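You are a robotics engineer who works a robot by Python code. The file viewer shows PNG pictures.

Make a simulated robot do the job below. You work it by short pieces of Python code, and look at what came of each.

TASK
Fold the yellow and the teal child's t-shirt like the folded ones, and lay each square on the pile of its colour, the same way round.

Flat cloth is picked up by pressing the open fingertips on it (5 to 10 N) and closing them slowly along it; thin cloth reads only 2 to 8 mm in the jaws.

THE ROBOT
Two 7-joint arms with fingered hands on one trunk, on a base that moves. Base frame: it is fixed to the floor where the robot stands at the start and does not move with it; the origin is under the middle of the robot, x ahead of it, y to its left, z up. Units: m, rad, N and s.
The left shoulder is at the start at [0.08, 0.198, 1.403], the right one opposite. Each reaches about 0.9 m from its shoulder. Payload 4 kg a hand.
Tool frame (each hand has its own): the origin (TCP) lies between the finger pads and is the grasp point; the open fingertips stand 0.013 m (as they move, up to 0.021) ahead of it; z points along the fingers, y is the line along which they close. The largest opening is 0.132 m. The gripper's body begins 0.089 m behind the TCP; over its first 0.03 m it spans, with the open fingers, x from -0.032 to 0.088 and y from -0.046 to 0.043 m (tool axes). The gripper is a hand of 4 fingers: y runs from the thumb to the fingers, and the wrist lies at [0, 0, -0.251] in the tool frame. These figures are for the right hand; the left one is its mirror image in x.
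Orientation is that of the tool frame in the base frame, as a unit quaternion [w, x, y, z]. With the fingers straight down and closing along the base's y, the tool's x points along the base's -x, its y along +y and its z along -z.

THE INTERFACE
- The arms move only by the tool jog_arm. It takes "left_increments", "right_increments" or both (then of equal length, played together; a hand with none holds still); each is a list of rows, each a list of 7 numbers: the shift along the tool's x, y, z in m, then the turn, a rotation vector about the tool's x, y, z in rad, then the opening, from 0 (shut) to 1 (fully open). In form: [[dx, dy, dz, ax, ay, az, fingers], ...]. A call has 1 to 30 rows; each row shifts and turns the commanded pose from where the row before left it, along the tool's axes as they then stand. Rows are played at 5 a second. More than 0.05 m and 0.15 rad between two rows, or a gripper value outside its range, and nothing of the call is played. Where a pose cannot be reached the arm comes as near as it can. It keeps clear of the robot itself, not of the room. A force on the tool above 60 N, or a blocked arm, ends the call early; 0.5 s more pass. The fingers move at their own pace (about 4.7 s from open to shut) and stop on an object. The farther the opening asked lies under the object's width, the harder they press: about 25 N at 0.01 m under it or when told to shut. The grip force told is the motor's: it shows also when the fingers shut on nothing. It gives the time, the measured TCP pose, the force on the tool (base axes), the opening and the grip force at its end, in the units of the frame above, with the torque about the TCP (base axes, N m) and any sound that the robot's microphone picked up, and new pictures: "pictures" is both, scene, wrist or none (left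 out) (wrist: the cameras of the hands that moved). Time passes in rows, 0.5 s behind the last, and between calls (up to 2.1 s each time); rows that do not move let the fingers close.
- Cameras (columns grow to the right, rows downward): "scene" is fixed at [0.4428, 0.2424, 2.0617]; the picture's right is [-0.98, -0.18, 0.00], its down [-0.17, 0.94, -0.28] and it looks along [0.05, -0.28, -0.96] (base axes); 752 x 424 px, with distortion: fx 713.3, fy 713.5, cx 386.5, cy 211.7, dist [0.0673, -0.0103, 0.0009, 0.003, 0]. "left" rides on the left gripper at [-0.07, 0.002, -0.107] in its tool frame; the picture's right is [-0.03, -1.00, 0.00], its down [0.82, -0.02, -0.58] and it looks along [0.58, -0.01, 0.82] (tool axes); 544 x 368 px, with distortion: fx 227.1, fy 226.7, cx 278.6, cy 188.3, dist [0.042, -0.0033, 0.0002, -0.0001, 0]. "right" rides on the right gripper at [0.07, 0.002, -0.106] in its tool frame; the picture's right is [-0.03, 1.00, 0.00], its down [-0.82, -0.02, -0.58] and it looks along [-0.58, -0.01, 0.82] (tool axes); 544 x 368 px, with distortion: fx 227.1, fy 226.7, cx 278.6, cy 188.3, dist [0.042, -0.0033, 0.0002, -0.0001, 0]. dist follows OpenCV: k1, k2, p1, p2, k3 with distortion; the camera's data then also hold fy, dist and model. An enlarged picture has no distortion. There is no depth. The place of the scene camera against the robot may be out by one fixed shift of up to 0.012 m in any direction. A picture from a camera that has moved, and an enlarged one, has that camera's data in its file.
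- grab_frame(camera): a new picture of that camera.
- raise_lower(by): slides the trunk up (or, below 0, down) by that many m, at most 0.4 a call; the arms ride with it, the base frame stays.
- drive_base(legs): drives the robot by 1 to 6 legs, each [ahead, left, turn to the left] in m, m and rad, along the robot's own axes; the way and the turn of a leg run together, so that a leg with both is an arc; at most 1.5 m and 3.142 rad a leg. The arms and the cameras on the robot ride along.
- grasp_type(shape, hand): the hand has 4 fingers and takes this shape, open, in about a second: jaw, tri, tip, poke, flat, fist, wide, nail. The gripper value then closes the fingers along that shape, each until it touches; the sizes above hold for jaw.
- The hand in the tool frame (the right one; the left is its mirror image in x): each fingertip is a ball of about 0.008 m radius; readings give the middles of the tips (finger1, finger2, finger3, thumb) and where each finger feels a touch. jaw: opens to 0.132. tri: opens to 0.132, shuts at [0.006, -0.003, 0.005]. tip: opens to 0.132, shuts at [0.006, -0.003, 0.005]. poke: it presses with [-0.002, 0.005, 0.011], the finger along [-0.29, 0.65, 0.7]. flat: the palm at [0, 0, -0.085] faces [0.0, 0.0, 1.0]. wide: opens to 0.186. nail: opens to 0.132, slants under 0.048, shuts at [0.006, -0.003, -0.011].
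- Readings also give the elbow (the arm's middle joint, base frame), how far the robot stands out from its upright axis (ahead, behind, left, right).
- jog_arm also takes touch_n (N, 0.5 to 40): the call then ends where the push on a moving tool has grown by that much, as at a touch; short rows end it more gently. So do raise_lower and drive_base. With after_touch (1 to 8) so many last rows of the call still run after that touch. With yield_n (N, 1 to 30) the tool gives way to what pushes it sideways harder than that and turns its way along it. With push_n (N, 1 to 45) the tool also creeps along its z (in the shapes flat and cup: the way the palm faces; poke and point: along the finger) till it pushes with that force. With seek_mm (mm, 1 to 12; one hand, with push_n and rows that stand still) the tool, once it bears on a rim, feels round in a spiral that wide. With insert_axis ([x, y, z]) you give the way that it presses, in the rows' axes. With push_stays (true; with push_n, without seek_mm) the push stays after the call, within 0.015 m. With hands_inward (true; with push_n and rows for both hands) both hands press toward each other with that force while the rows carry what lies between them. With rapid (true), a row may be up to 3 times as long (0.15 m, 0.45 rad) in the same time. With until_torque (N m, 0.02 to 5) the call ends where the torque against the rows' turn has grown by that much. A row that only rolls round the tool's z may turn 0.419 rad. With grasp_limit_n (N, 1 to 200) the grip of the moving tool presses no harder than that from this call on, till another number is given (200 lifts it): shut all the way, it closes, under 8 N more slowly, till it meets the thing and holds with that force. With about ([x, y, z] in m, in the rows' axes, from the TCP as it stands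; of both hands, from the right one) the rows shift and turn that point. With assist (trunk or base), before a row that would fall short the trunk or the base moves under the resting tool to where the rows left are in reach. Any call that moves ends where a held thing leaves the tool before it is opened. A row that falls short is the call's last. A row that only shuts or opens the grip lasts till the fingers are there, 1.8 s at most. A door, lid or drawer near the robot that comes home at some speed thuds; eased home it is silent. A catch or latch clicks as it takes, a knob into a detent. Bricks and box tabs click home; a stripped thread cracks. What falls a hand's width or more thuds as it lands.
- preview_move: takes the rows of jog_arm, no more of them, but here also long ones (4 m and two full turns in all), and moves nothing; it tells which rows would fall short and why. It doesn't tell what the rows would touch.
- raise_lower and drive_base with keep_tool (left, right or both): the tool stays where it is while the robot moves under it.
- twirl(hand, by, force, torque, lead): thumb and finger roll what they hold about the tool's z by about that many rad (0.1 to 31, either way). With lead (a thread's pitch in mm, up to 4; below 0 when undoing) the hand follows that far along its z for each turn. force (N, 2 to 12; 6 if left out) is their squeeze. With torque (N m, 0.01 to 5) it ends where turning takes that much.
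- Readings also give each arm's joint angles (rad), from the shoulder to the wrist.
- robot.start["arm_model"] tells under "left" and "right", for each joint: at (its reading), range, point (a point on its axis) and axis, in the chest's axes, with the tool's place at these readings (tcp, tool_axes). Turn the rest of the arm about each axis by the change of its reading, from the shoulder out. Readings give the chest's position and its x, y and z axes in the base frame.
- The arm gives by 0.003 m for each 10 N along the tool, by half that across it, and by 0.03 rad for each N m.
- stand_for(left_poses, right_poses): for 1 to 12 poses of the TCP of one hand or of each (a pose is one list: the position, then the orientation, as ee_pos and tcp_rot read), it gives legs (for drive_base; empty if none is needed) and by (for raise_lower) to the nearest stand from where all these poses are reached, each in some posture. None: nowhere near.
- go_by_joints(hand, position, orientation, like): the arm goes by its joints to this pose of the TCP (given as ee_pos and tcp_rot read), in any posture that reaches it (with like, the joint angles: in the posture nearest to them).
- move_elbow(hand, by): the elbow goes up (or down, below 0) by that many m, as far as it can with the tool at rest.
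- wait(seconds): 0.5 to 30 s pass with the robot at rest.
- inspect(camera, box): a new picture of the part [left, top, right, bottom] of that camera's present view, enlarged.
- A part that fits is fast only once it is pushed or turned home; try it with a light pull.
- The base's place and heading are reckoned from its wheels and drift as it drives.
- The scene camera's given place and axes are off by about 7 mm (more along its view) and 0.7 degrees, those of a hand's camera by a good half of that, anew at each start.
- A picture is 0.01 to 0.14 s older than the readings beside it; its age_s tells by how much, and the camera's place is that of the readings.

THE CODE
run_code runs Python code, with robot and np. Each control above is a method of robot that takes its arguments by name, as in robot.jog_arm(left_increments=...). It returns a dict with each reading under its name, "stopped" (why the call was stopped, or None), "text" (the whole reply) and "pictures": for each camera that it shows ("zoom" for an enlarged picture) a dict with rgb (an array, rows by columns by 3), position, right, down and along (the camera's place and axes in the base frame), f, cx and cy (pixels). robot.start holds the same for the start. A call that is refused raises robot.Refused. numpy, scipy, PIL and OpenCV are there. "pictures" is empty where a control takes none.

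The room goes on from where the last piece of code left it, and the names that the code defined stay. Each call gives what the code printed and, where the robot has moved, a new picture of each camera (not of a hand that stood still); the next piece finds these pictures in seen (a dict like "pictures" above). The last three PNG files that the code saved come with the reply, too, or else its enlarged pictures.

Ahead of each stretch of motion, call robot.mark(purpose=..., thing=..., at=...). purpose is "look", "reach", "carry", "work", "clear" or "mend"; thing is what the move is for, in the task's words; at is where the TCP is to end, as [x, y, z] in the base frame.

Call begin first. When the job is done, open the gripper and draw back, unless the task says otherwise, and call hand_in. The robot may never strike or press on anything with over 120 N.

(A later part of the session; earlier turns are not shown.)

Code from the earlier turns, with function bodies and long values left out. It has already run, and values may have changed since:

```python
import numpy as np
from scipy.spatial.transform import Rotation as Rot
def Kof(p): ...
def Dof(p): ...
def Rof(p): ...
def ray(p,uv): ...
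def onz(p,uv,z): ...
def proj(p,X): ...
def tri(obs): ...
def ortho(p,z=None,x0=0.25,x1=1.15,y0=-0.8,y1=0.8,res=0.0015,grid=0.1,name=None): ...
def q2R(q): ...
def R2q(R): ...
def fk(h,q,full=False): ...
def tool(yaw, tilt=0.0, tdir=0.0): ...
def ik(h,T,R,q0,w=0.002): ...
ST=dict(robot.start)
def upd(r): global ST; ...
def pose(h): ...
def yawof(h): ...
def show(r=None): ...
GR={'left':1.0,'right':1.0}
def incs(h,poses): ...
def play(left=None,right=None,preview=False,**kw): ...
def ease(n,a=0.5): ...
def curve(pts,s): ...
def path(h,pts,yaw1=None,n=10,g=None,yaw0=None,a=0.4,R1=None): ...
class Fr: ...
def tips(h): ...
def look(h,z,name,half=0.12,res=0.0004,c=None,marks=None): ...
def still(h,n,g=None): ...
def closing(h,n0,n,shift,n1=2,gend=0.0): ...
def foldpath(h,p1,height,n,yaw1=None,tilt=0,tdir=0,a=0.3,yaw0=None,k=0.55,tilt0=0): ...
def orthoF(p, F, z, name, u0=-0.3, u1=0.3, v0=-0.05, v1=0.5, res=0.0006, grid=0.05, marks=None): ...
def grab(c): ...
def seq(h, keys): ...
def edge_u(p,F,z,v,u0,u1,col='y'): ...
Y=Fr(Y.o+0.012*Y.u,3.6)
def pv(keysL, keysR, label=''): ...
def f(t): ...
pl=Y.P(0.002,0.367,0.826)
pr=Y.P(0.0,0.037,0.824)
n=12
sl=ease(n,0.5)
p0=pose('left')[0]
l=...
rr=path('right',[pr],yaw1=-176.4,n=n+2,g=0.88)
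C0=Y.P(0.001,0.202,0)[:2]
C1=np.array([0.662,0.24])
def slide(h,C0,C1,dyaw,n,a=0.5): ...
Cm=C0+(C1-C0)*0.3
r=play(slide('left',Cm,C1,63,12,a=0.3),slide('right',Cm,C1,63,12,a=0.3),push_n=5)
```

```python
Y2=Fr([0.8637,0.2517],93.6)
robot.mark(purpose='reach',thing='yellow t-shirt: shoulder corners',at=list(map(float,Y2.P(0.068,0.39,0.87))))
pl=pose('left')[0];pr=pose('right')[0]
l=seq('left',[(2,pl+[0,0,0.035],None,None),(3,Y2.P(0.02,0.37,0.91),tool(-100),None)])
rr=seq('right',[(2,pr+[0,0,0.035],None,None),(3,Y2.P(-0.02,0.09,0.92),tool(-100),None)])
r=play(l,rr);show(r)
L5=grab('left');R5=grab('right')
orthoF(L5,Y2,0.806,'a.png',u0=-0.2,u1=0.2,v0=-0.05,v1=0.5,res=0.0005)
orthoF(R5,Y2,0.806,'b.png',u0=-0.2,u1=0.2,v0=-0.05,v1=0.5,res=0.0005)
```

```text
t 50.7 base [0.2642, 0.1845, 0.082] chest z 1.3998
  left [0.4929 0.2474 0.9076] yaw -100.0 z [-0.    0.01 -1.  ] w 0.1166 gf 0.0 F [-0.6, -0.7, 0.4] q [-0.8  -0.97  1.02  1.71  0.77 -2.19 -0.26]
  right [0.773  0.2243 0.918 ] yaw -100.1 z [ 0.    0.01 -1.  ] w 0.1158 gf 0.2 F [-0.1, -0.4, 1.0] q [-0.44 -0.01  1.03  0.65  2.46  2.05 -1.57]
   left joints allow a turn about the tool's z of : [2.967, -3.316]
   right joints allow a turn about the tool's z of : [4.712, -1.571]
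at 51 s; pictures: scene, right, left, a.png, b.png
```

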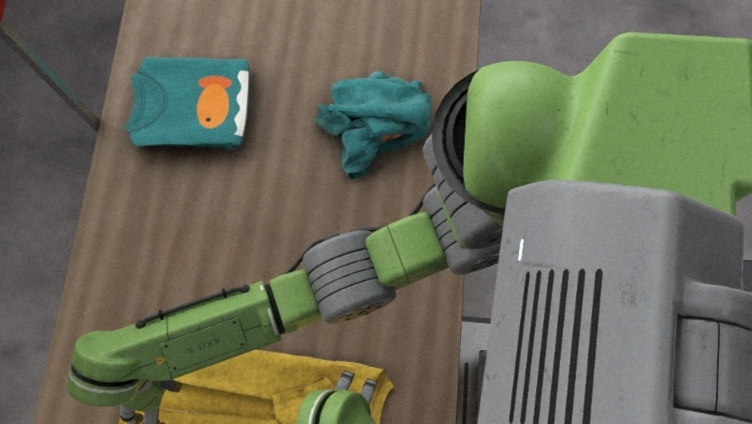

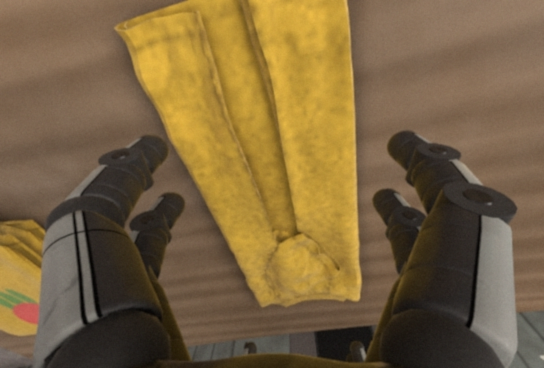

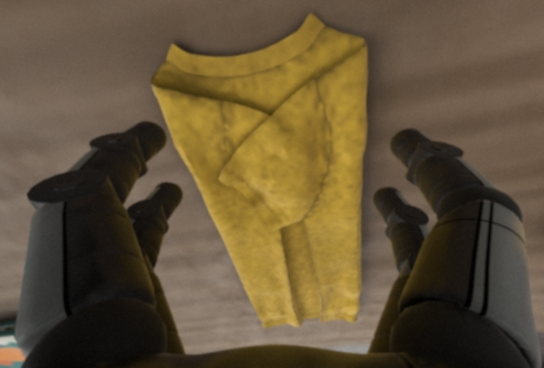

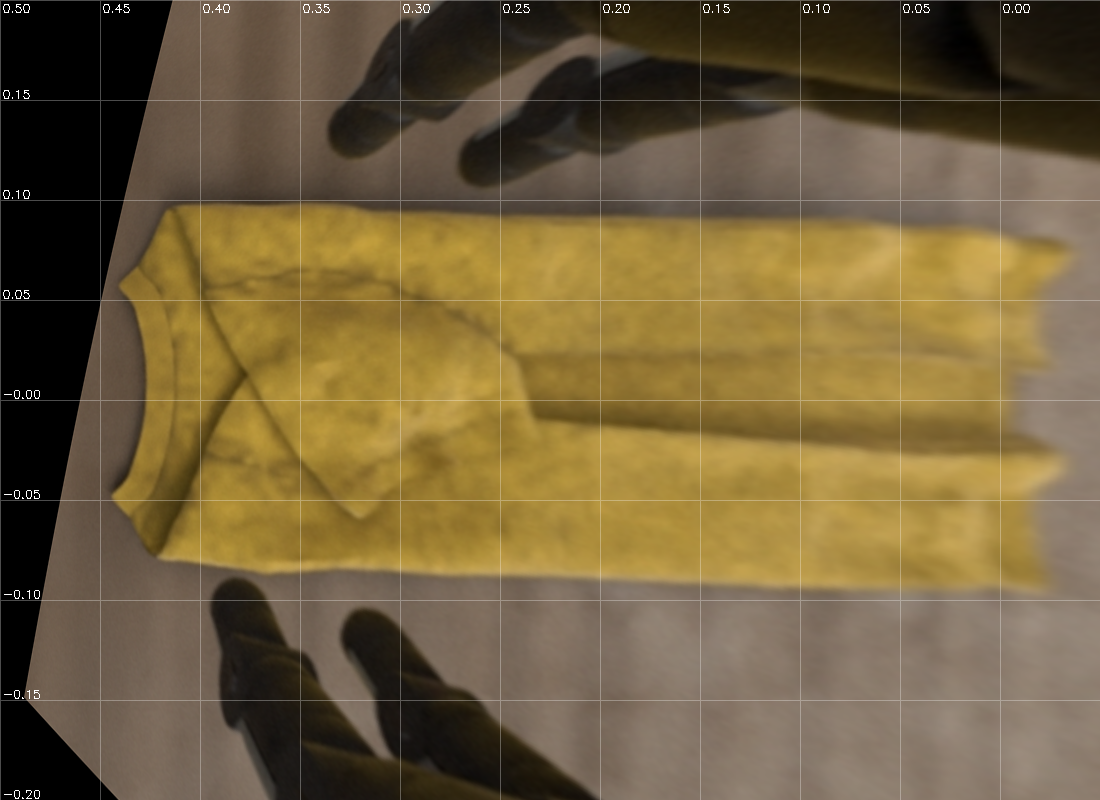

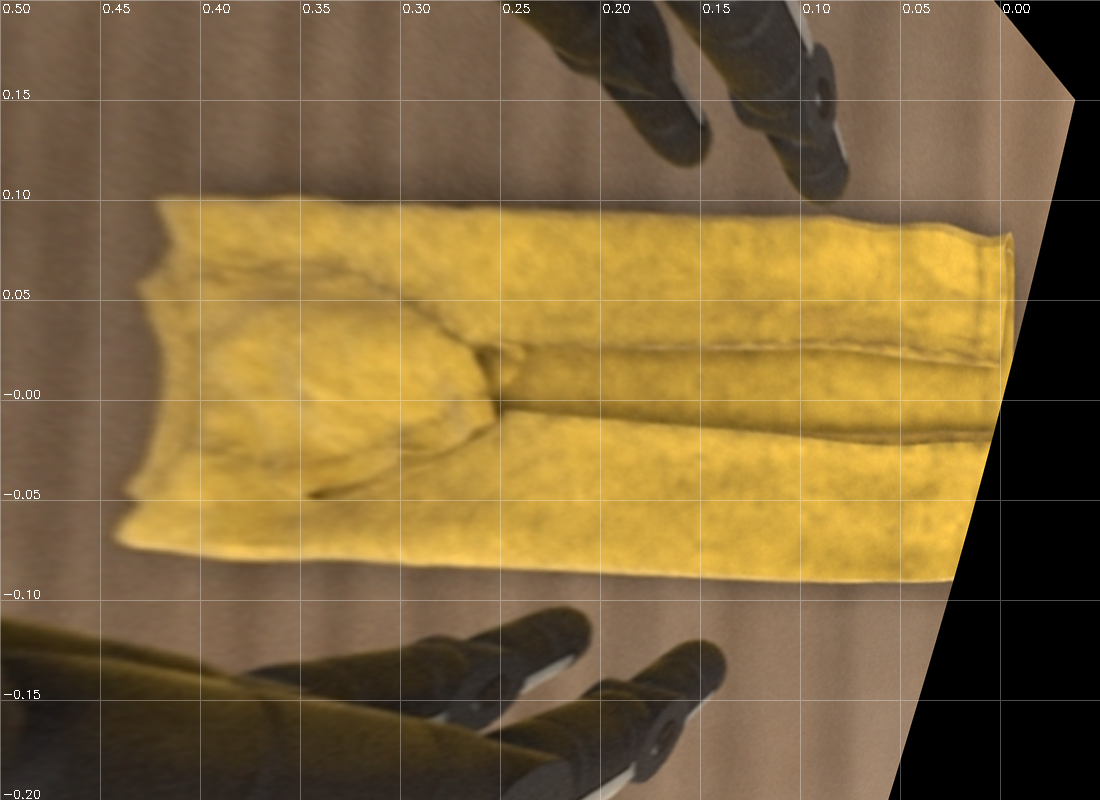

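```python
pl=Y2.P(0.074,0.394,0.845);pr=Y2.P(-0.057,0.395,0.845)
robot.mark(purpose='reach',thing='yellow t-shirt: shoulder corners',at=list(map(float,pl)))
l=path('left',[Y2.P(0.074,0.385,0.89),pl],yaw1=-175.5,n=17,g=0.25,a=0.5)
rr=path('right',[Y2.P(-0.075,0.25,0.915),Y2.P(-0.062,0.38,0.885),pr],yaw1=-175.5,n=17,g=0.25,a=0.5)
play(l,rr,preview=True)
r=play(l,rr);show(r)
orthoF(grab('left'),Y2,0.806,'a.png',u0=-0.12,u1=0.16,v0=0.25,v1=0.5,res=0.0004,grid=0.02,marks=np.r_[tips('left'),tips('right')])
orthoF(grab('right'),Y2,0.806,'b.png',u0=-0.12,u1=0.16,v0=0.25,v1=0.5,res=0.0004,grid=0.02,marks=np.r_[tips('left'),tips('right')])
```

```text
every row is in reach
left fingertips at the last pose, as now bent (base frame): [[0.399, 0.313, 0.84], [0.402, 0.278, 0.839], [0.534, 0.288, 0.84], [0.531, 0.324, 0.84]]
right fingertips at the last pose, as now bent (base frame): [[0.41, 0.148, 0.839], [0.408, 0.184, 0.838], [0.54, 0.194, 0.84], [0.542, 0.157, 0.84]]
t 55.1 base [0.2642, 0.1845, 0.082] chest z 1.3987
  left [0.466  0.3007 0.8451] yaw -175.1 z [-0.01 -0.   -1.  ] w 0.0328 gf 0.1 F [-1.1, -0.6, 1.2] q [-0.64 -0.88  0.57  1.92  0.65 -1.97 -1.85]
  right [0.4743 0.1715 0.8443] yaw -175.5 z [ 0.01 -0.   -1.  ] w 0.0339 gf 0.0 F [-0.2, -0.6, 1.9] q [-0.96 -0.9   0.91  1.58  2.51  1.93  0.34]
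   left joints allow a turn about the tool's z of : [1.047, -4.887]
   right joints allow a turn about the tool's z of : [2.793, -3.316]
at 55 s; pictures: scene, right, left, a.png, b.png
```

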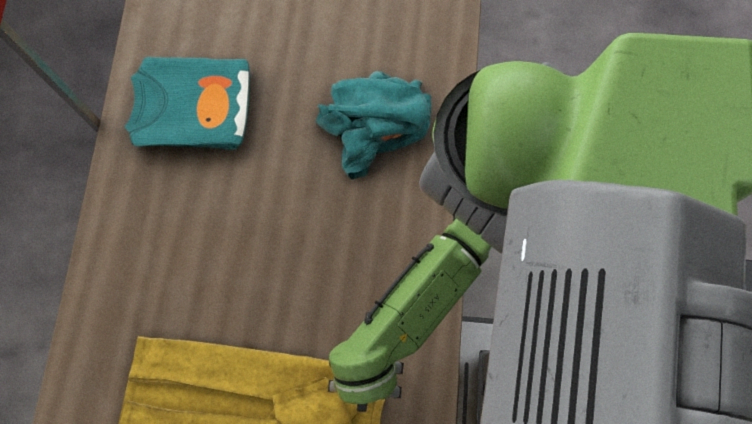

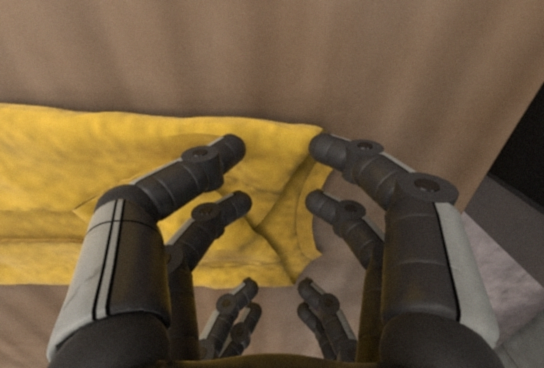

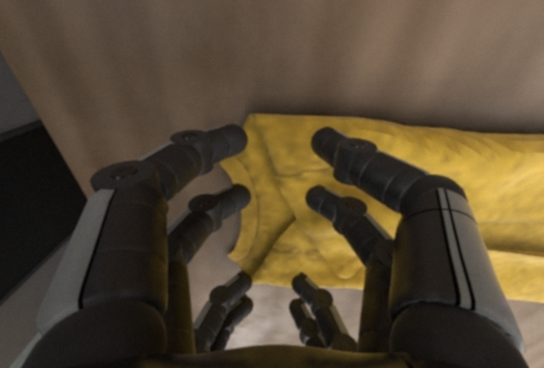

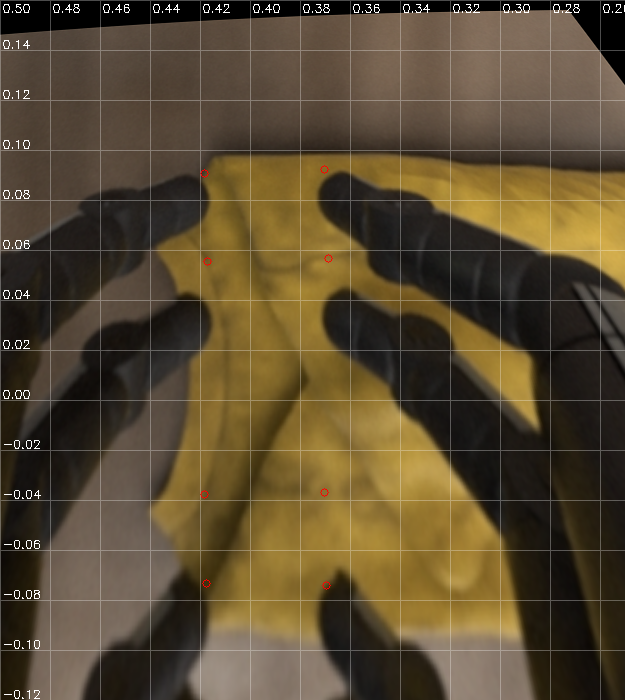

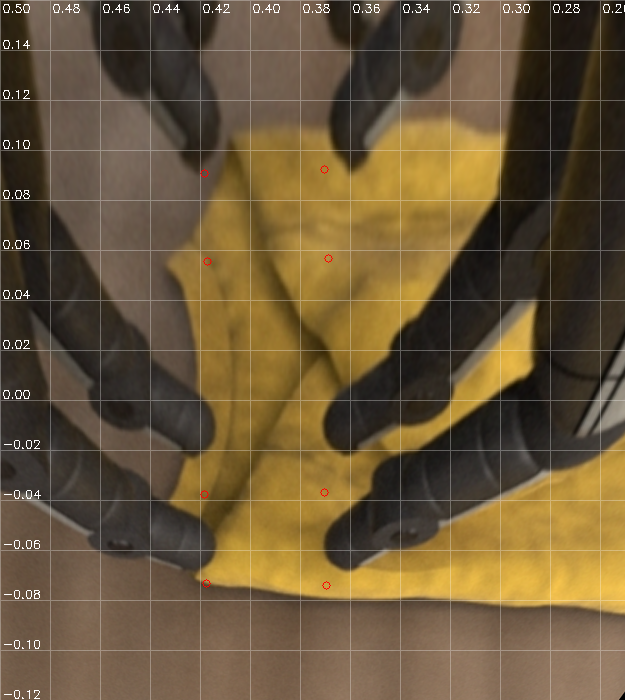

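```python
pl=Y2.P(0.073,0.390,0.819);pr=Y2.P(-0.054,0.392,0.819)
robot.mark(purpose='reach',thing='yellow t-shirt: pinch the shoulder corners',at=list(map(float,pl)))
l=path('left',[pl],yaw1=-175.5,n=3);rr=path('right',[pr],yaw1=-175.5,n=3)
r=play(l,rr);show(r)
V2=np.r_[Y2.v,0]
r=play(closing('left',7,9,-V2*0.015),closing('right',7,9,-V2*0.015),push_n=7);show(r)
print(ST['left_fingertips'],ST['right_fingertips'])
r=robot.inspect(camera='left',box=[160,90,400,330]);r=robot.inspect(camera='right',box=[160,90,400,330])
```

```text
t 56.2 base [0.2642, 0.1845, 0.082] chest z 1.3988
  left [0.4699 0.3    0.8191] yaw -175.7 z [ 0.  0. -1.] w 0.0324 gf 0.0 F [0.6, 0.5, -0.1] q [-0.64 -0.84  0.51  1.86  0.59 -1.87 -1.92]
  right [0.4766 0.1733 0.819 ] yaw -175.7 z [-0. -0. -1.] w 0.0339 gf 0.1 F [-0.9, -1.6, 2.2] q [-0.94 -0.84  0.85  1.52  2.55  1.86  0.36]
   left joints allow a turn about the tool's z of : [1.047, -4.887]
   right joints allow a turn about the tool's z of : [2.618, -3.491]
t 59.9 base [0.2642, 0.1845, 0.082] chest z 1.3987
  left [0.4845 0.3012 0.8144] yaw -175.5 z [ 0.01  0.   -1.  ] w 0.0125 gf 24.9 F [-1.7, -1.4, 6.5] q [-0.59 -0.79  0.51  1.83  0.59 -1.87 -1.96]
  right [0.4912 0.1743 0.8156] yaw -175.5 z [ 0. -0. -1.] w 0.0105 gf 25.6 F [-2.7, -1.5, 6.1] q [-0.89 -0.81  0.85  1.49  2.55  1.85  0.3 ]
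   left_mean force : [-1.84, -1.12, 6.91]
   right_mean force : [-2.72, -1.47, 6.21]
   left joints allow a turn about the tool's z of : [1.047, -5.061]
   right joints allow a turn about the tool's z of : [2.793, -3.316]
[[-0.0186, 0.0094, 0.0023], [0.018, 0.0079, 0.0023], [0.0183, -0.0081, 0.0019], [-0.0191, -0.0083, 0.0017]] [[0.018, 0.006, 0.0025], [-0.0175, 0.0077, 0.0033], [-0.0174, -0.0086, 0.0028], [0.019, -0.0084, 0.0029]]
at 60 s; pictures: scene, right, left, 113_zoom.png, 114_zoom.png
```

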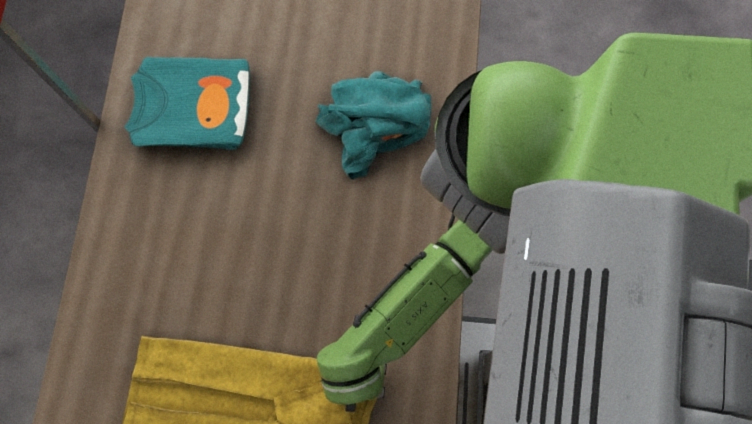

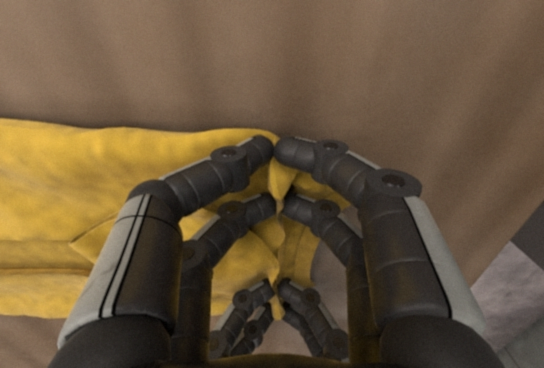

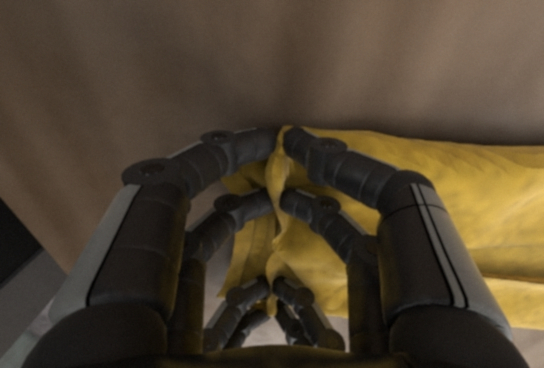

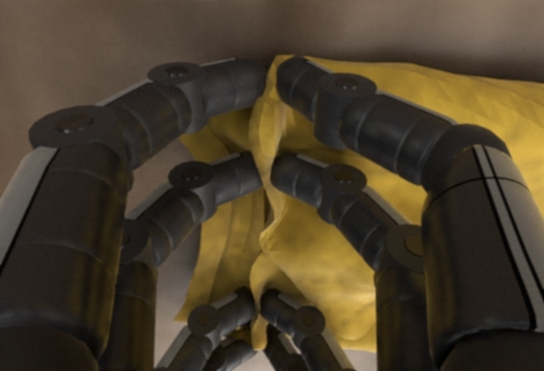

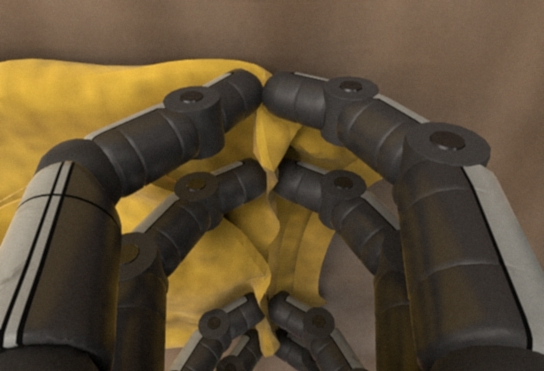

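```python
ul,vl=Y2.inv(pose('left')[0]);ur,vr=Y2.inv(pose('right')[0]);print(ul,vl,ur,vr)
pl=Y2.P(ul-0.012,0.050,0.838);pr=Y2.P(ur-0.012,0.052,0.838)
robot.mark(purpose='work',thing='yellow t-shirt: fold the collar half onto the hem',at=list(map(float,pl)))
HL=foldpath('left',pl,0.145,22,yaw0=-175.5,k=0.4);HR=foldpath('right',pr,0.145,22,yaw0=-175.5,k=0.4)
play(HL,HR,preview=True)
r=play(HL[:11],HR[:11]);show(r)
r=robot.inspect(camera='scene',box=[90,270,400,424])
```

```text
0.07321248806271505 0.3753436047032996 -0.05385780025567903 0.3766249425511
every row is in reach
left fingertips at the last pose, as now bent (base frame): [[0.8, 0.325, 0.833], [0.804, 0.289, 0.833], [0.82, 0.29, 0.833], [0.817, 0.327, 0.833]]
right fingertips at the last pose, as now bent (base frame): [[0.812, 0.163, 0.832], [0.807, 0.199, 0.831], [0.823, 0.2, 0.831], [0.827, 0.163, 0.831]]
t 63.2 base [0.2642, 0.1845, 0.082] chest z 1.3987
  left [0.6497 0.3048 0.9559] yaw -175.7 z [ 0. -0. -1.] w 0.0125 gf 24.7 F [0.1, -0.2, -1.5] q [-0.33 -0.52  1.02  1.47  1.05 -2.58 -1.77]
  right [0.6555 0.1773 0.9564] yaw -175.5 z [-0.    0.01 -1.  ] w 0.0105 gf 24.9 F [0.9, -0.9, -0.3] q [-0.49 -0.59  1.28  1.18  2.25  2.38 -0.4 ]
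   left joints allow a turn about the tool's z of : [1.396, -5.061]
   right joints allow a turn about the tool's z of : [3.665, -2.618]
at 63 s; pictures: scene, right, left, 118_zoom.png
```

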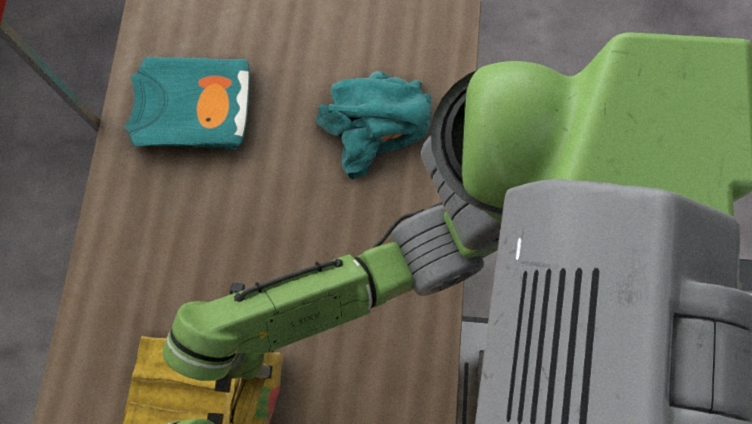

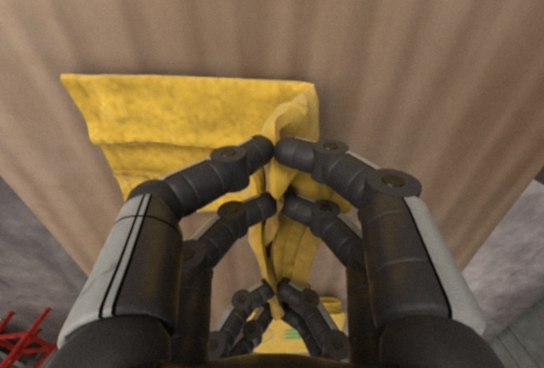

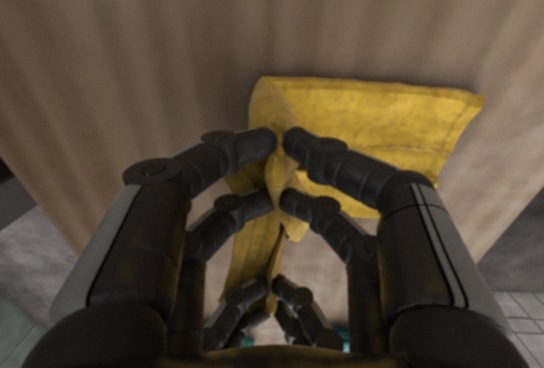

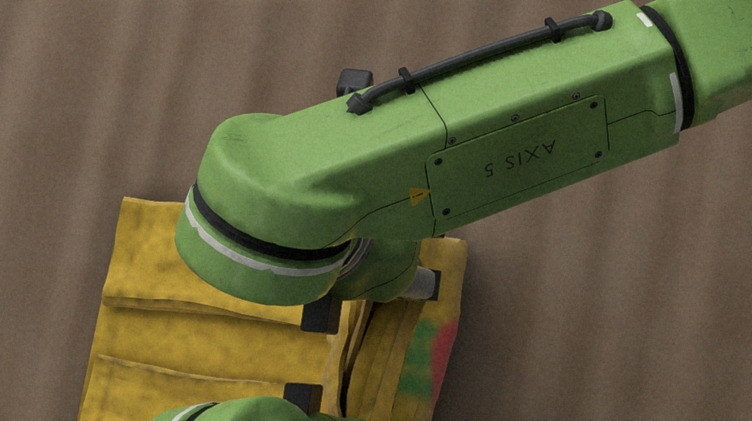

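```python
r=play(HL[11:],HR[11:]);show(r)
orthoF(grab('left'),Y2,0.81,'a.png',u0=-0.15,u1=0.15,v0=-0.08,v1=0.28,res=0.0005,marks=np.r_[tips('left'),tips('right')])
orthoF(grab('right'),Y2,0.81,'b.png',u0=-0.15,u1=0.15,v0=-0.08,v1=0.28,res=0.0005,marks=np.r_[tips('left'),tips('right')])
```

```text
t 66.3 base [0.2642, 0.1845, 0.082] chest z 1.3987
  left [0.8093 0.3095 0.8371] yaw -175.7 z [-0. -0. -1.] w 0.0125 gf 24.8 F [-0.4, 0.2, 0.8] q [-0.24  0.26  0.39  0.92  0.62 -1.92 -2.29]
  right [0.8156 0.1825 0.838 ] yaw -175.5 z [-0. -0. -1.] w 0.0105 gf 25.8 F [-0.9, -0.2, 1.1] q [-0.32  0.22  0.61  0.67  2.57  1.82 -0.24]
   left joints allow a turn about the tool's z of : [0.698, -5.411]
   right joints allow a turn about the tool's z of : [3.316, -2.793]
at 67 s; pictures: scene, right, left, a.png, b.png
```

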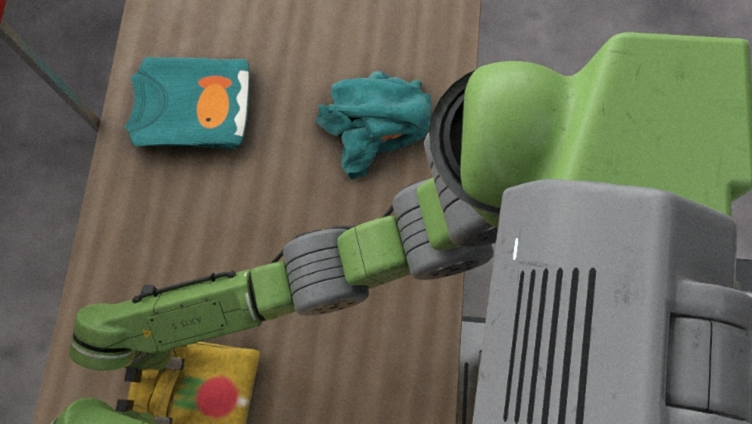

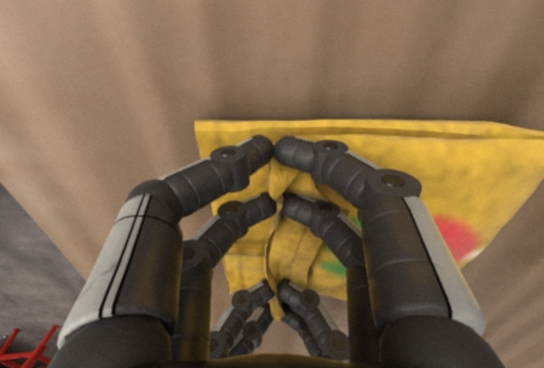

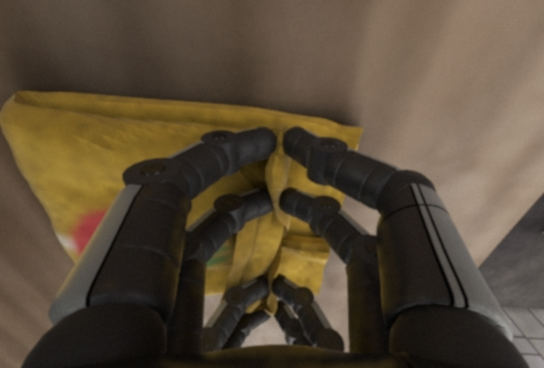

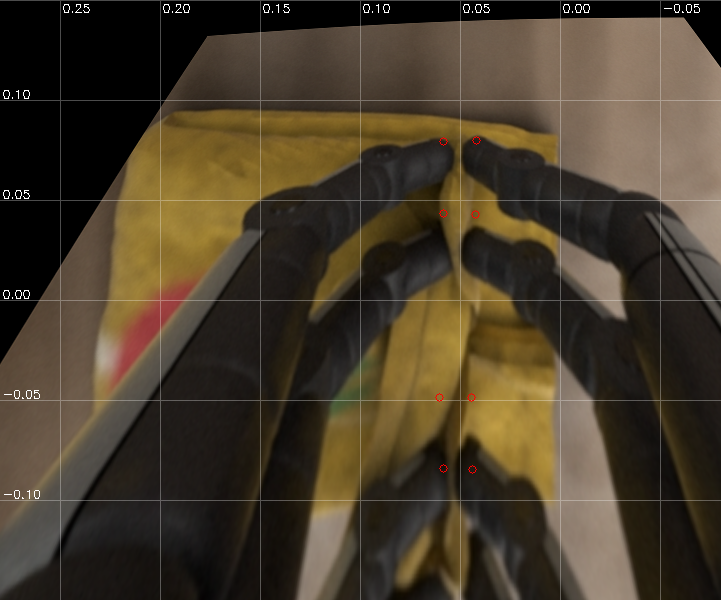

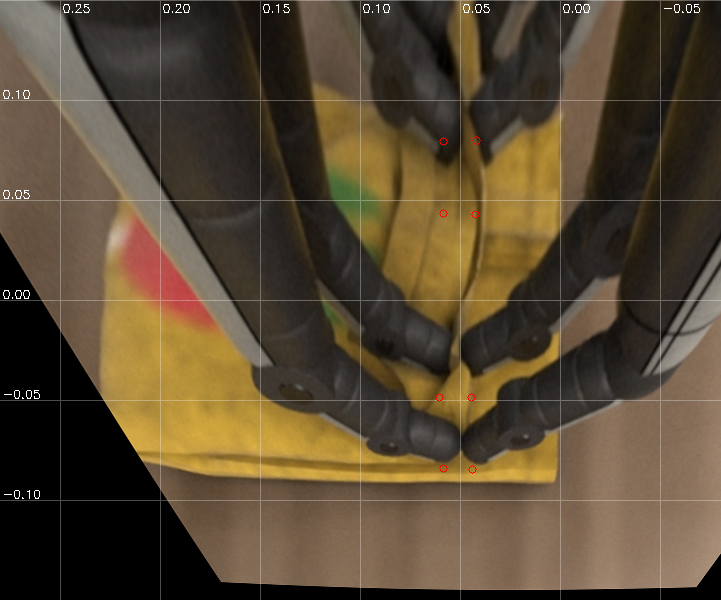

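```python
ul,_=Y2.inv(pose('left')[0]);ur,_=Y2.inv(pose('right')[0])
T2=tool(-175.5)
def brush(h,u): return seq(h,[(2,Y2.P(u,0.047,0.827),T2,0),(4,Y2.P(u,0.035,0.826),T2,0.36),(6,Y2.P(u,-0.022,0.825),T2,0.36),(4,Y2.P(u,0.0,0.885),T2,0.36)])
l=brush('left',ul);rr=brush('right',ur)
robot.mark(purpose='work',thing='yellow t-shirt: let go and smooth the collar',at=list(map(float,l[-1][0])))
play(l,rr,preview=True)
r=play(l,rr);show(r)
r=robot.inspect(camera='scene',box=[90,300,300,424])
orthoF(grab('left'),Y2,0.812,'a.png',u0=-0.15,u1=0.15,v0=-0.08,v1=0.28,res=0.0005,marks=np.r_[tips('left'),tips('right')])
orthoF(grab('right'),Y2,0.812,'b.png',u0=-0.15,u1=0.15,v0=-0.08,v1=0.28,res=0.0005,marks=np.r_[tips('left'),tips('right')])
```

```text
every row is in reach
left fingertips at the last pose, as now bent (base frame): [[0.849, 0.33, 0.884], [0.852, 0.294, 0.884], [0.868, 0.296, 0.884], [0.866, 0.333, 0.883]]
right fingertips at the last pose, as now bent (base frame): [[0.862, 0.168, 0.884], [0.858, 0.203, 0.883], [0.874, 0.204, 0.883], [0.877, 0.168, 0.883]]
t 70.5 base [0.2642, 0.1845, 0.082] chest z 1.4013
  left [0.8596 0.3131 0.8863] yaw -175.7 z [ 0. -0. -1.] w 0.0476 gf 0.0 F [-0.5, 0.9, 1.2] q [-0.22  0.49  0.29  0.85  0.65 -1.99 -2.27]
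  right [0.8667 0.1855 0.8861] yaw -175.5 z [ 0. -0. -1.] w 0.0484 gf 0.0 F [0.8, -0.9, 0.0] q [-0.29  0.46  0.46  0.64  2.53  1.89 -0.31]
   left joints allow a turn about the tool's z of : [0.698, -5.411]
   right joints allow a turn about the tool's z of : [3.316, -2.793]
at 71 s; pictures: scene, right, left, a.png, b.png
```

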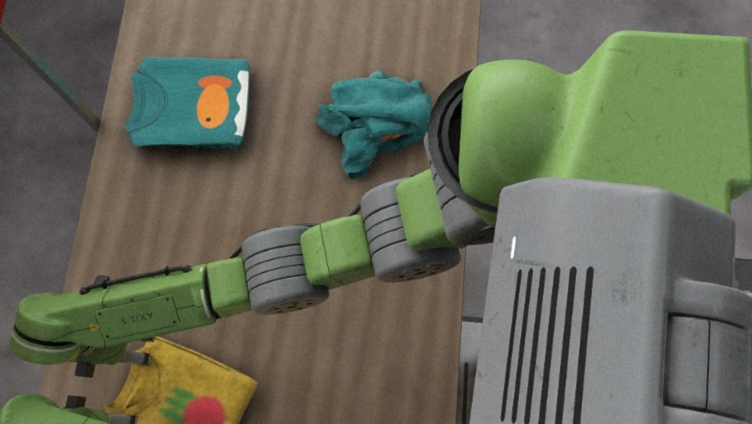

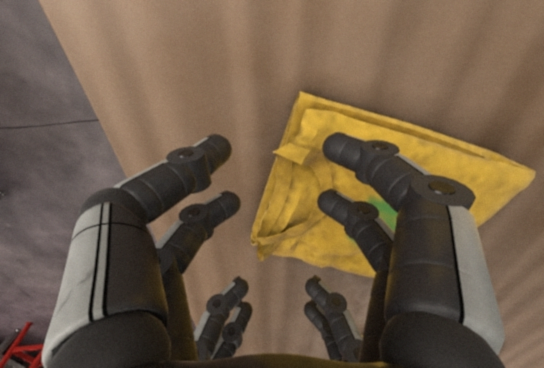

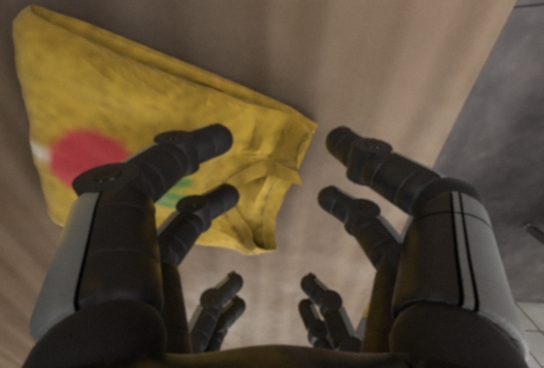

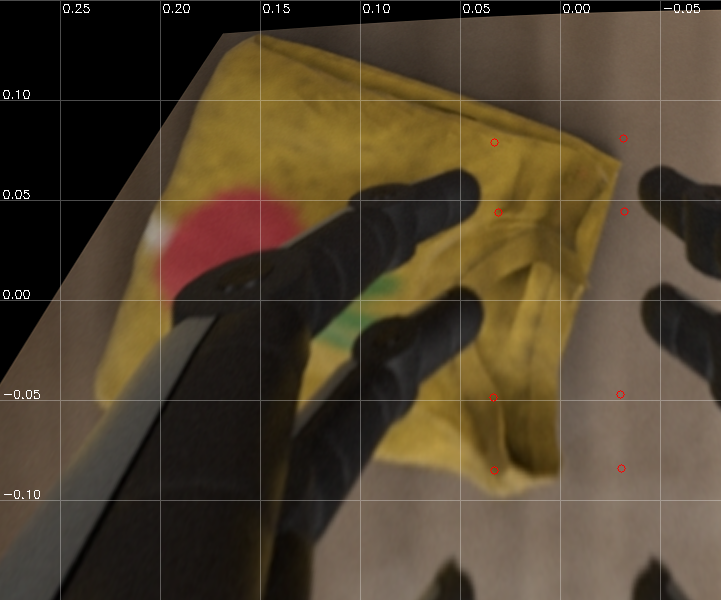

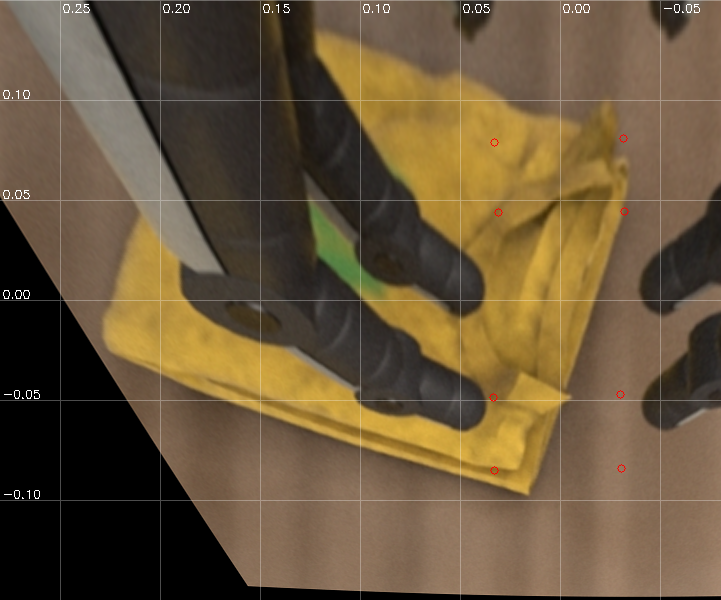

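```python
ZA=robot.inspect(camera='scene',box=[90,320,275,424])['pictures']['zoom']
ZB=robot.inspect(camera='left',box=[160,100,390,270])['pictures']['zoom']
ZC=robot.inspect(camera='right',box=[200,80,440,290])['pictures']['zoom']
```

```text
at 72 s; pictures: 130_zoom.png, 131_zoom.png, 132_zoom.png
```

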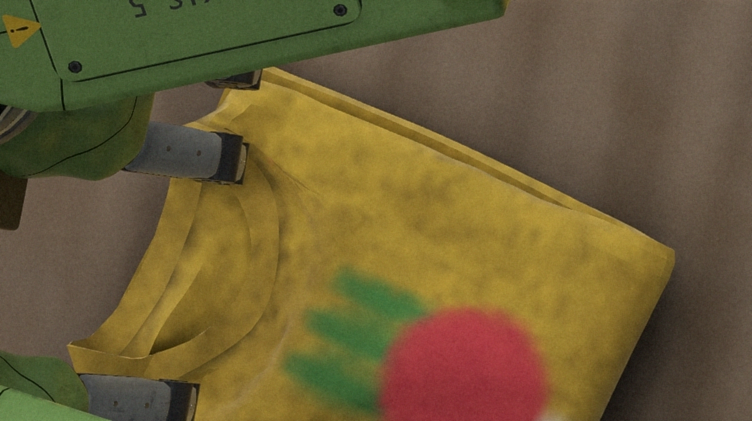

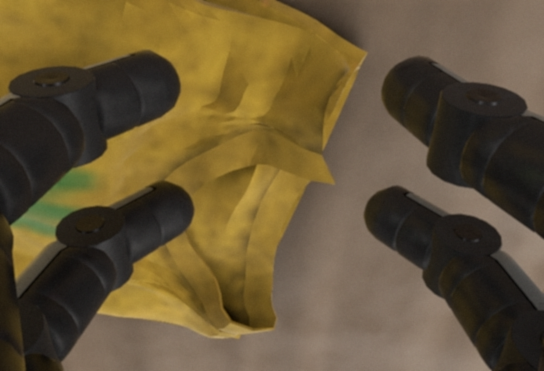

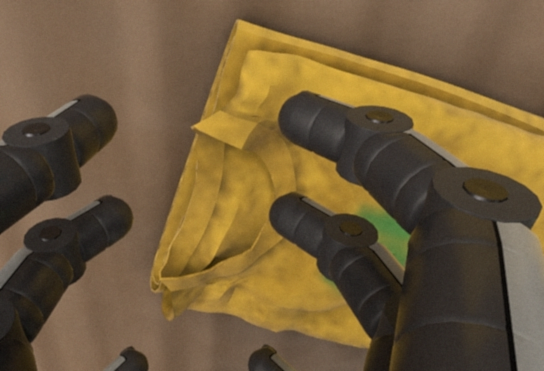

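```python
cR=onz(ZC,[(237,19)],0.806)[0];cL=onz(ZB,[(366,52)],0.808)[0]
print(cR,cL,np.linalg.norm(cR-cL),np.degrees(np.arctan2(*(cL-cR)[[1,0]]))-90)
print('collar tips',tri([(ZB,(333,183)),(ZC,(152,288))]),tri([(ZB,(274,328)),(ZC,(192,128))]))
K=Fr((cR+cL)[:2]/2,-13.0)
LL=grab('left');RR=grab('right')
orthoF(LL,K,0.808,'a.png',u0=-0.26,u1=0.06,v0=-0.15,v1=0.15,res=0.0005,grid=0.02)
orthoF(RR,K,0.808,'b.png',u0=-0.26,u1=0.06,v0=-0.15,v1=0.15,res=0.0005,grid=0.02)
```

```text
[0.8533 0.1551 0.806 ] [0.8913 0.3207 0.808 ] 0.16989400051712297 -12.919086335598237
collar tips (array([0.8851, 0.2837, 0.8438]), [np.float64(0.0034281689488302658), np.float64(0.003428168948830326)]) (array([0.8698, 0.1931, 0.8358]), [np.float64(0.0010536601142986605), np.float64(0.0010536601142985876)])
at 72 s; pictures: a.png, b.png
```

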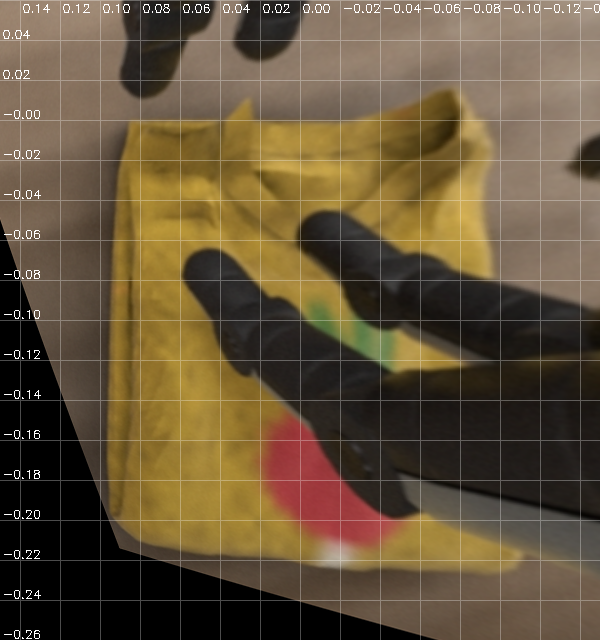

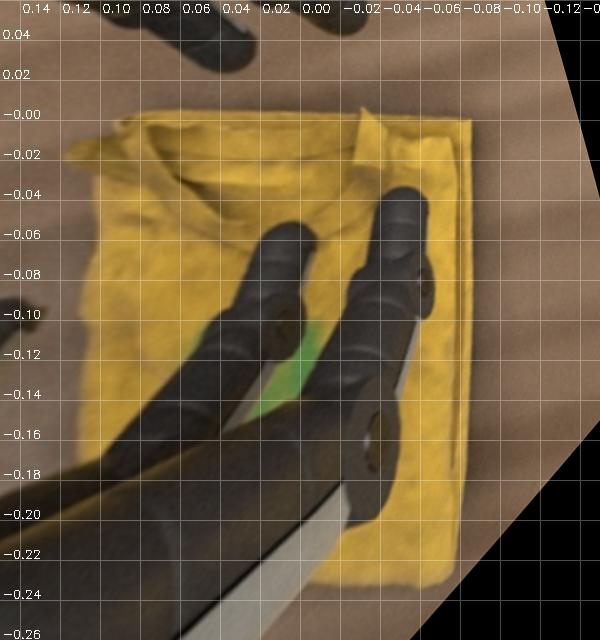

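```python
K=Fr((cR+cL)[:2]/2,-14.5)
pl=K.P(-0.047,0.066,0.824);pr=K.P(-0.047,-0.060,0.824)
robot.mark(purpose='reach',thing='folded yellow t-shirt: collar end',at=list(map(float,pl)))
l=path('left',[K.P(-0.052,0.066,0.868),pl],yaw1=-194.5,n=8,g=0.32,yaw0=-175.7);rr=path('right',[K.P(-0.052,-0.061,0.868),pr],yaw1=-194.5,n=8,g=0.32,yaw0=-175.5)
play(l,rr,preview=True)
r=play(l,rr,touch_n=10);show(r)
r=robot.inspect(camera='left',box=[140,80,420,330]);r=robot.inspect(camera='right',box=[140,80,420,330])
```

```text
every row is in reach
left fingertips at the last pose, as now bent (base frame): [[0.816, 0.339, 0.819], [0.808, 0.304, 0.819], [0.869, 0.288, 0.819], [0.878, 0.324, 0.819]]
right fingertips at the last pose, as now bent (base frame): [[0.777, 0.183, 0.819], [0.786, 0.218, 0.819], [0.848, 0.202, 0.819], [0.838, 0.166, 0.819]]
t 76.5 base [0.2641, 0.1845, 0.082] chest z 1.4013
  left [0.8438 0.3138 0.8238] yaw 165.7 z [ 0.  0. -1.] w 0.0421 gf 0.0 F [-0.3, 1.7, 1.9] q [-0.22  0.5   0.16  0.81  0.54 -1.76 -2.7 ]
  right [0.8118 0.1929 0.825 ] yaw 165.5 z [-0.    0.01 -1.  ] w 0.0421 gf 0.1 F [-1.8, 0.1, 3.4] q [-0.34  0.29  0.42  0.78  2.59  1.8   0.12]
   left joints allow a turn about the tool's z of : [0.175, -5.76]
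   right joints allow a turn about the tool's z of : [2.793, -3.142]
at 77 s; pictures: scene, right, left, 137_zoom.png, 138_zoom.png
```

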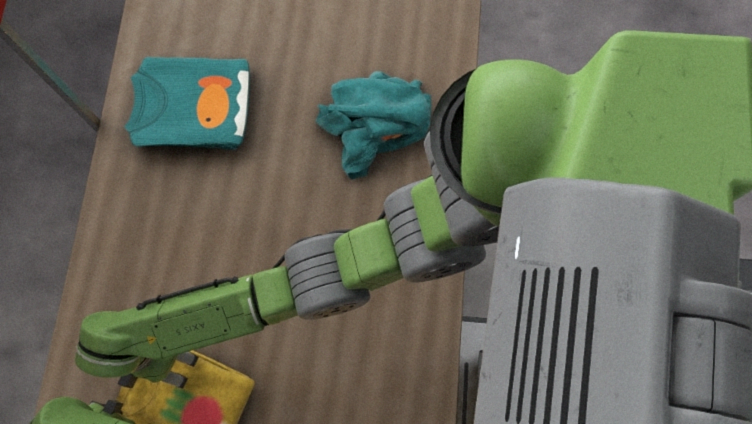

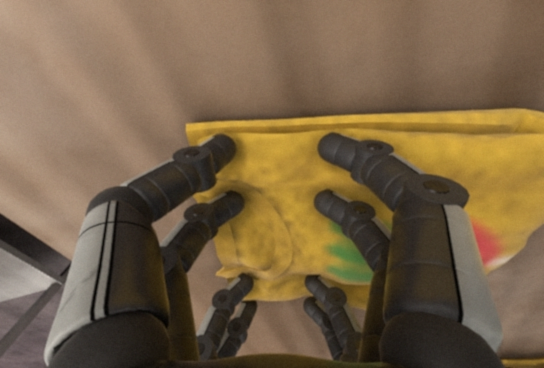

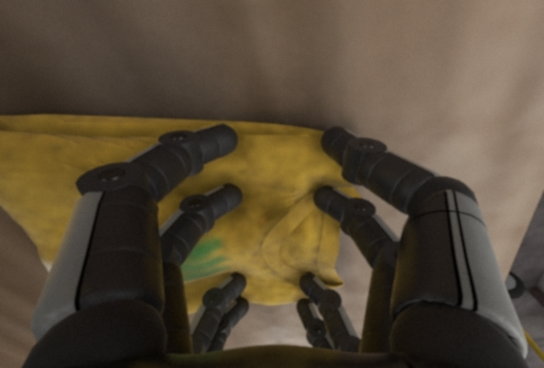

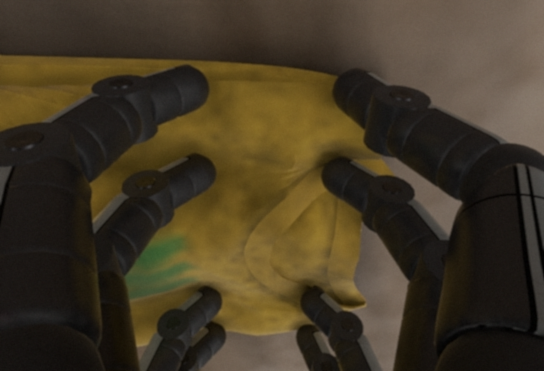

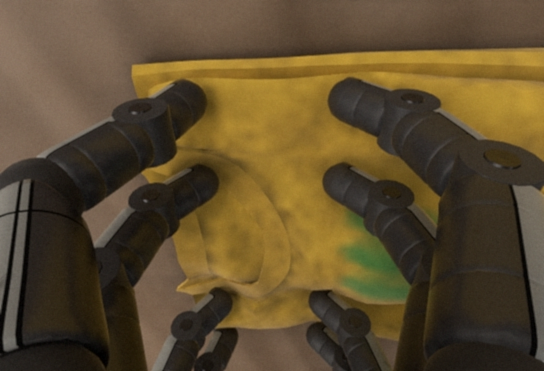

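```python
robot.mark(purpose='reach',thing='folded yellow t-shirt: pinch all layers',at=[0.828,0.253,0.816])
r=play(closing('left',9,11,[0,0,0]),closing('right',9,11,[0,0,0]),push_n=9);show(r)
print(ST['left_fingertips'],ST['right_fingertips'])
r=robot.inspect(camera='left',box=[140,80,420,330]);r=robot.inspect(camera='right',box=[140,80,420,330])
```

```text
t 82.3 base [0.2642, 0.1845, 0.082] chest z 1.4013
  left [0.8443 0.3136 0.8184] yaw 165.8 z [ 0.01 -0.   -1.  ] w 0.0121 gf 25.0 F [-0.1, 0.7, 9.8] q [-0.22  0.52  0.13  0.78  0.53 -1.72 -2.72]
  right [0.8134 0.1931 0.8202] yaw 165.5 z [ 0.01  0.01 -1.  ] w 0.0148 gf 24.2 F [-0.7, -0.4, 9.5] q [-0.34  0.31  0.4   0.76  2.6   1.76  0.13]
   left_mean force : [0.25, 1.38, 7.91]
   right_mean force : [-1.2, -0.62, 8.02]
   left joints allow a turn about the tool's z of : [0.175, -5.76]
   right joints allow a turn about the tool's z of : [2.793, -3.142]
[[-0.0178, 0.0027, -0.0002], [0.0181, 0.0096, 0.003], [0.017, -0.0116, 0.0026], [-0.0185, -0.0059, 0.0017]] [[0.0176, 0.0081, 0.0019], [-0.018, 0.0099, 0.0032], [-0.0181, -0.0103, 0.002], [0.0189, -0.0106, 0.0023]]
at 82 s; pictures: scene, right, left, 141_zoom.png, 142_zoom.png
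```

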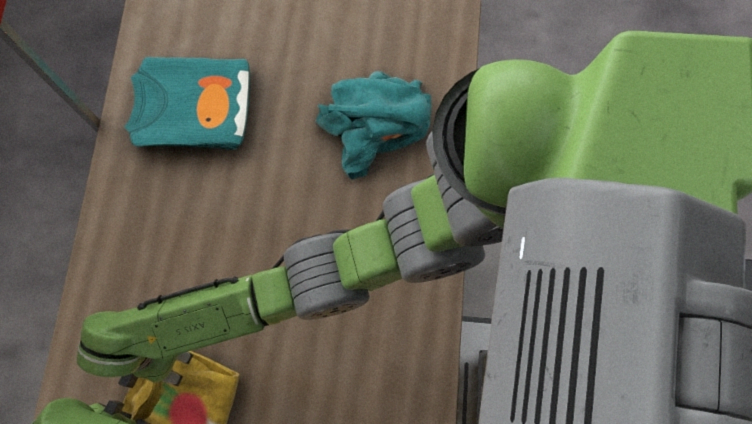

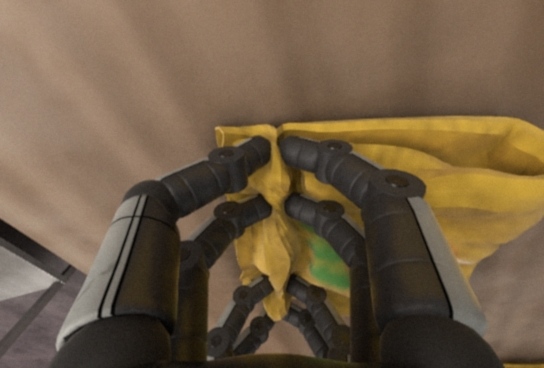

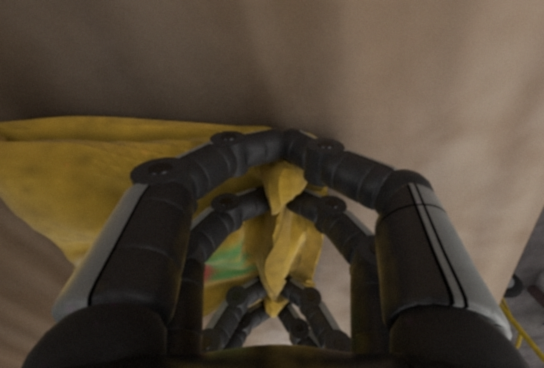

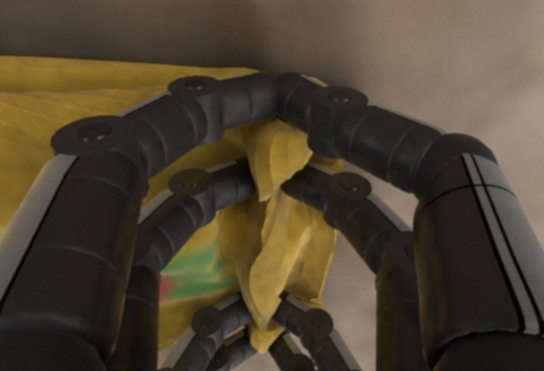

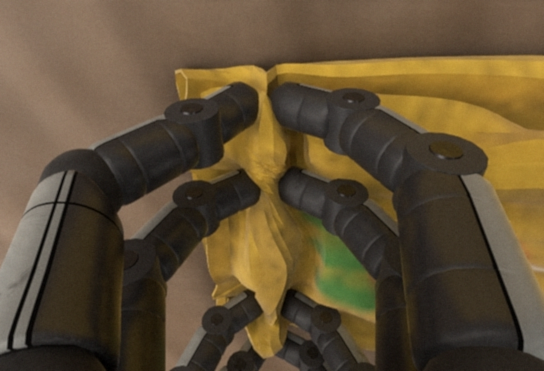

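```python
UK=np.r_[K.u,0]
robot.mark(purpose='carry',thing='folded yellow t-shirt',at=[0.66,0.655,0.86])
l=path('left',[pose('left')[0]-UK*0.015+[0,0,0.065]],n=6);rr=path('right',[pose('right')[0]-UK*0.015+[0,0,0.065]],n=6)
r=play(l,rr);show(r)
r=robot.inspect(camera='left',box=[60,40,420,330]);r=robot.inspect(camera='right',box=[140,40,500,330])
```

```text
t 84.0 base [0.2641, 0.1845, 0.082] chest z 1.4012
  left [0.8288 0.3175 0.879 ] yaw 165.8 z [-0.  0. -1.] w 0.0101 gf 25.2 F [1.1, -0.1, -0.7] q [-0.22  0.34  0.35  0.98  0.69 -2.06 -2.56]
  right [0.7975 0.1972 0.8813] yaw 165.3 z [-0. -0. -1.] w 0.014 gf 24.7 F [0.4, -0.3, 0.8] q [-0.37  0.16  0.61  0.89  2.45  2.05  0.01]
   left joints allow a turn about the tool's z of : [0.349, -5.76]
   right joints allow a turn about the tool's z of : [2.967, -3.142]
at 84 s; pictures: scene, right, left, 145_zoom.png, 146_zoom.png
```

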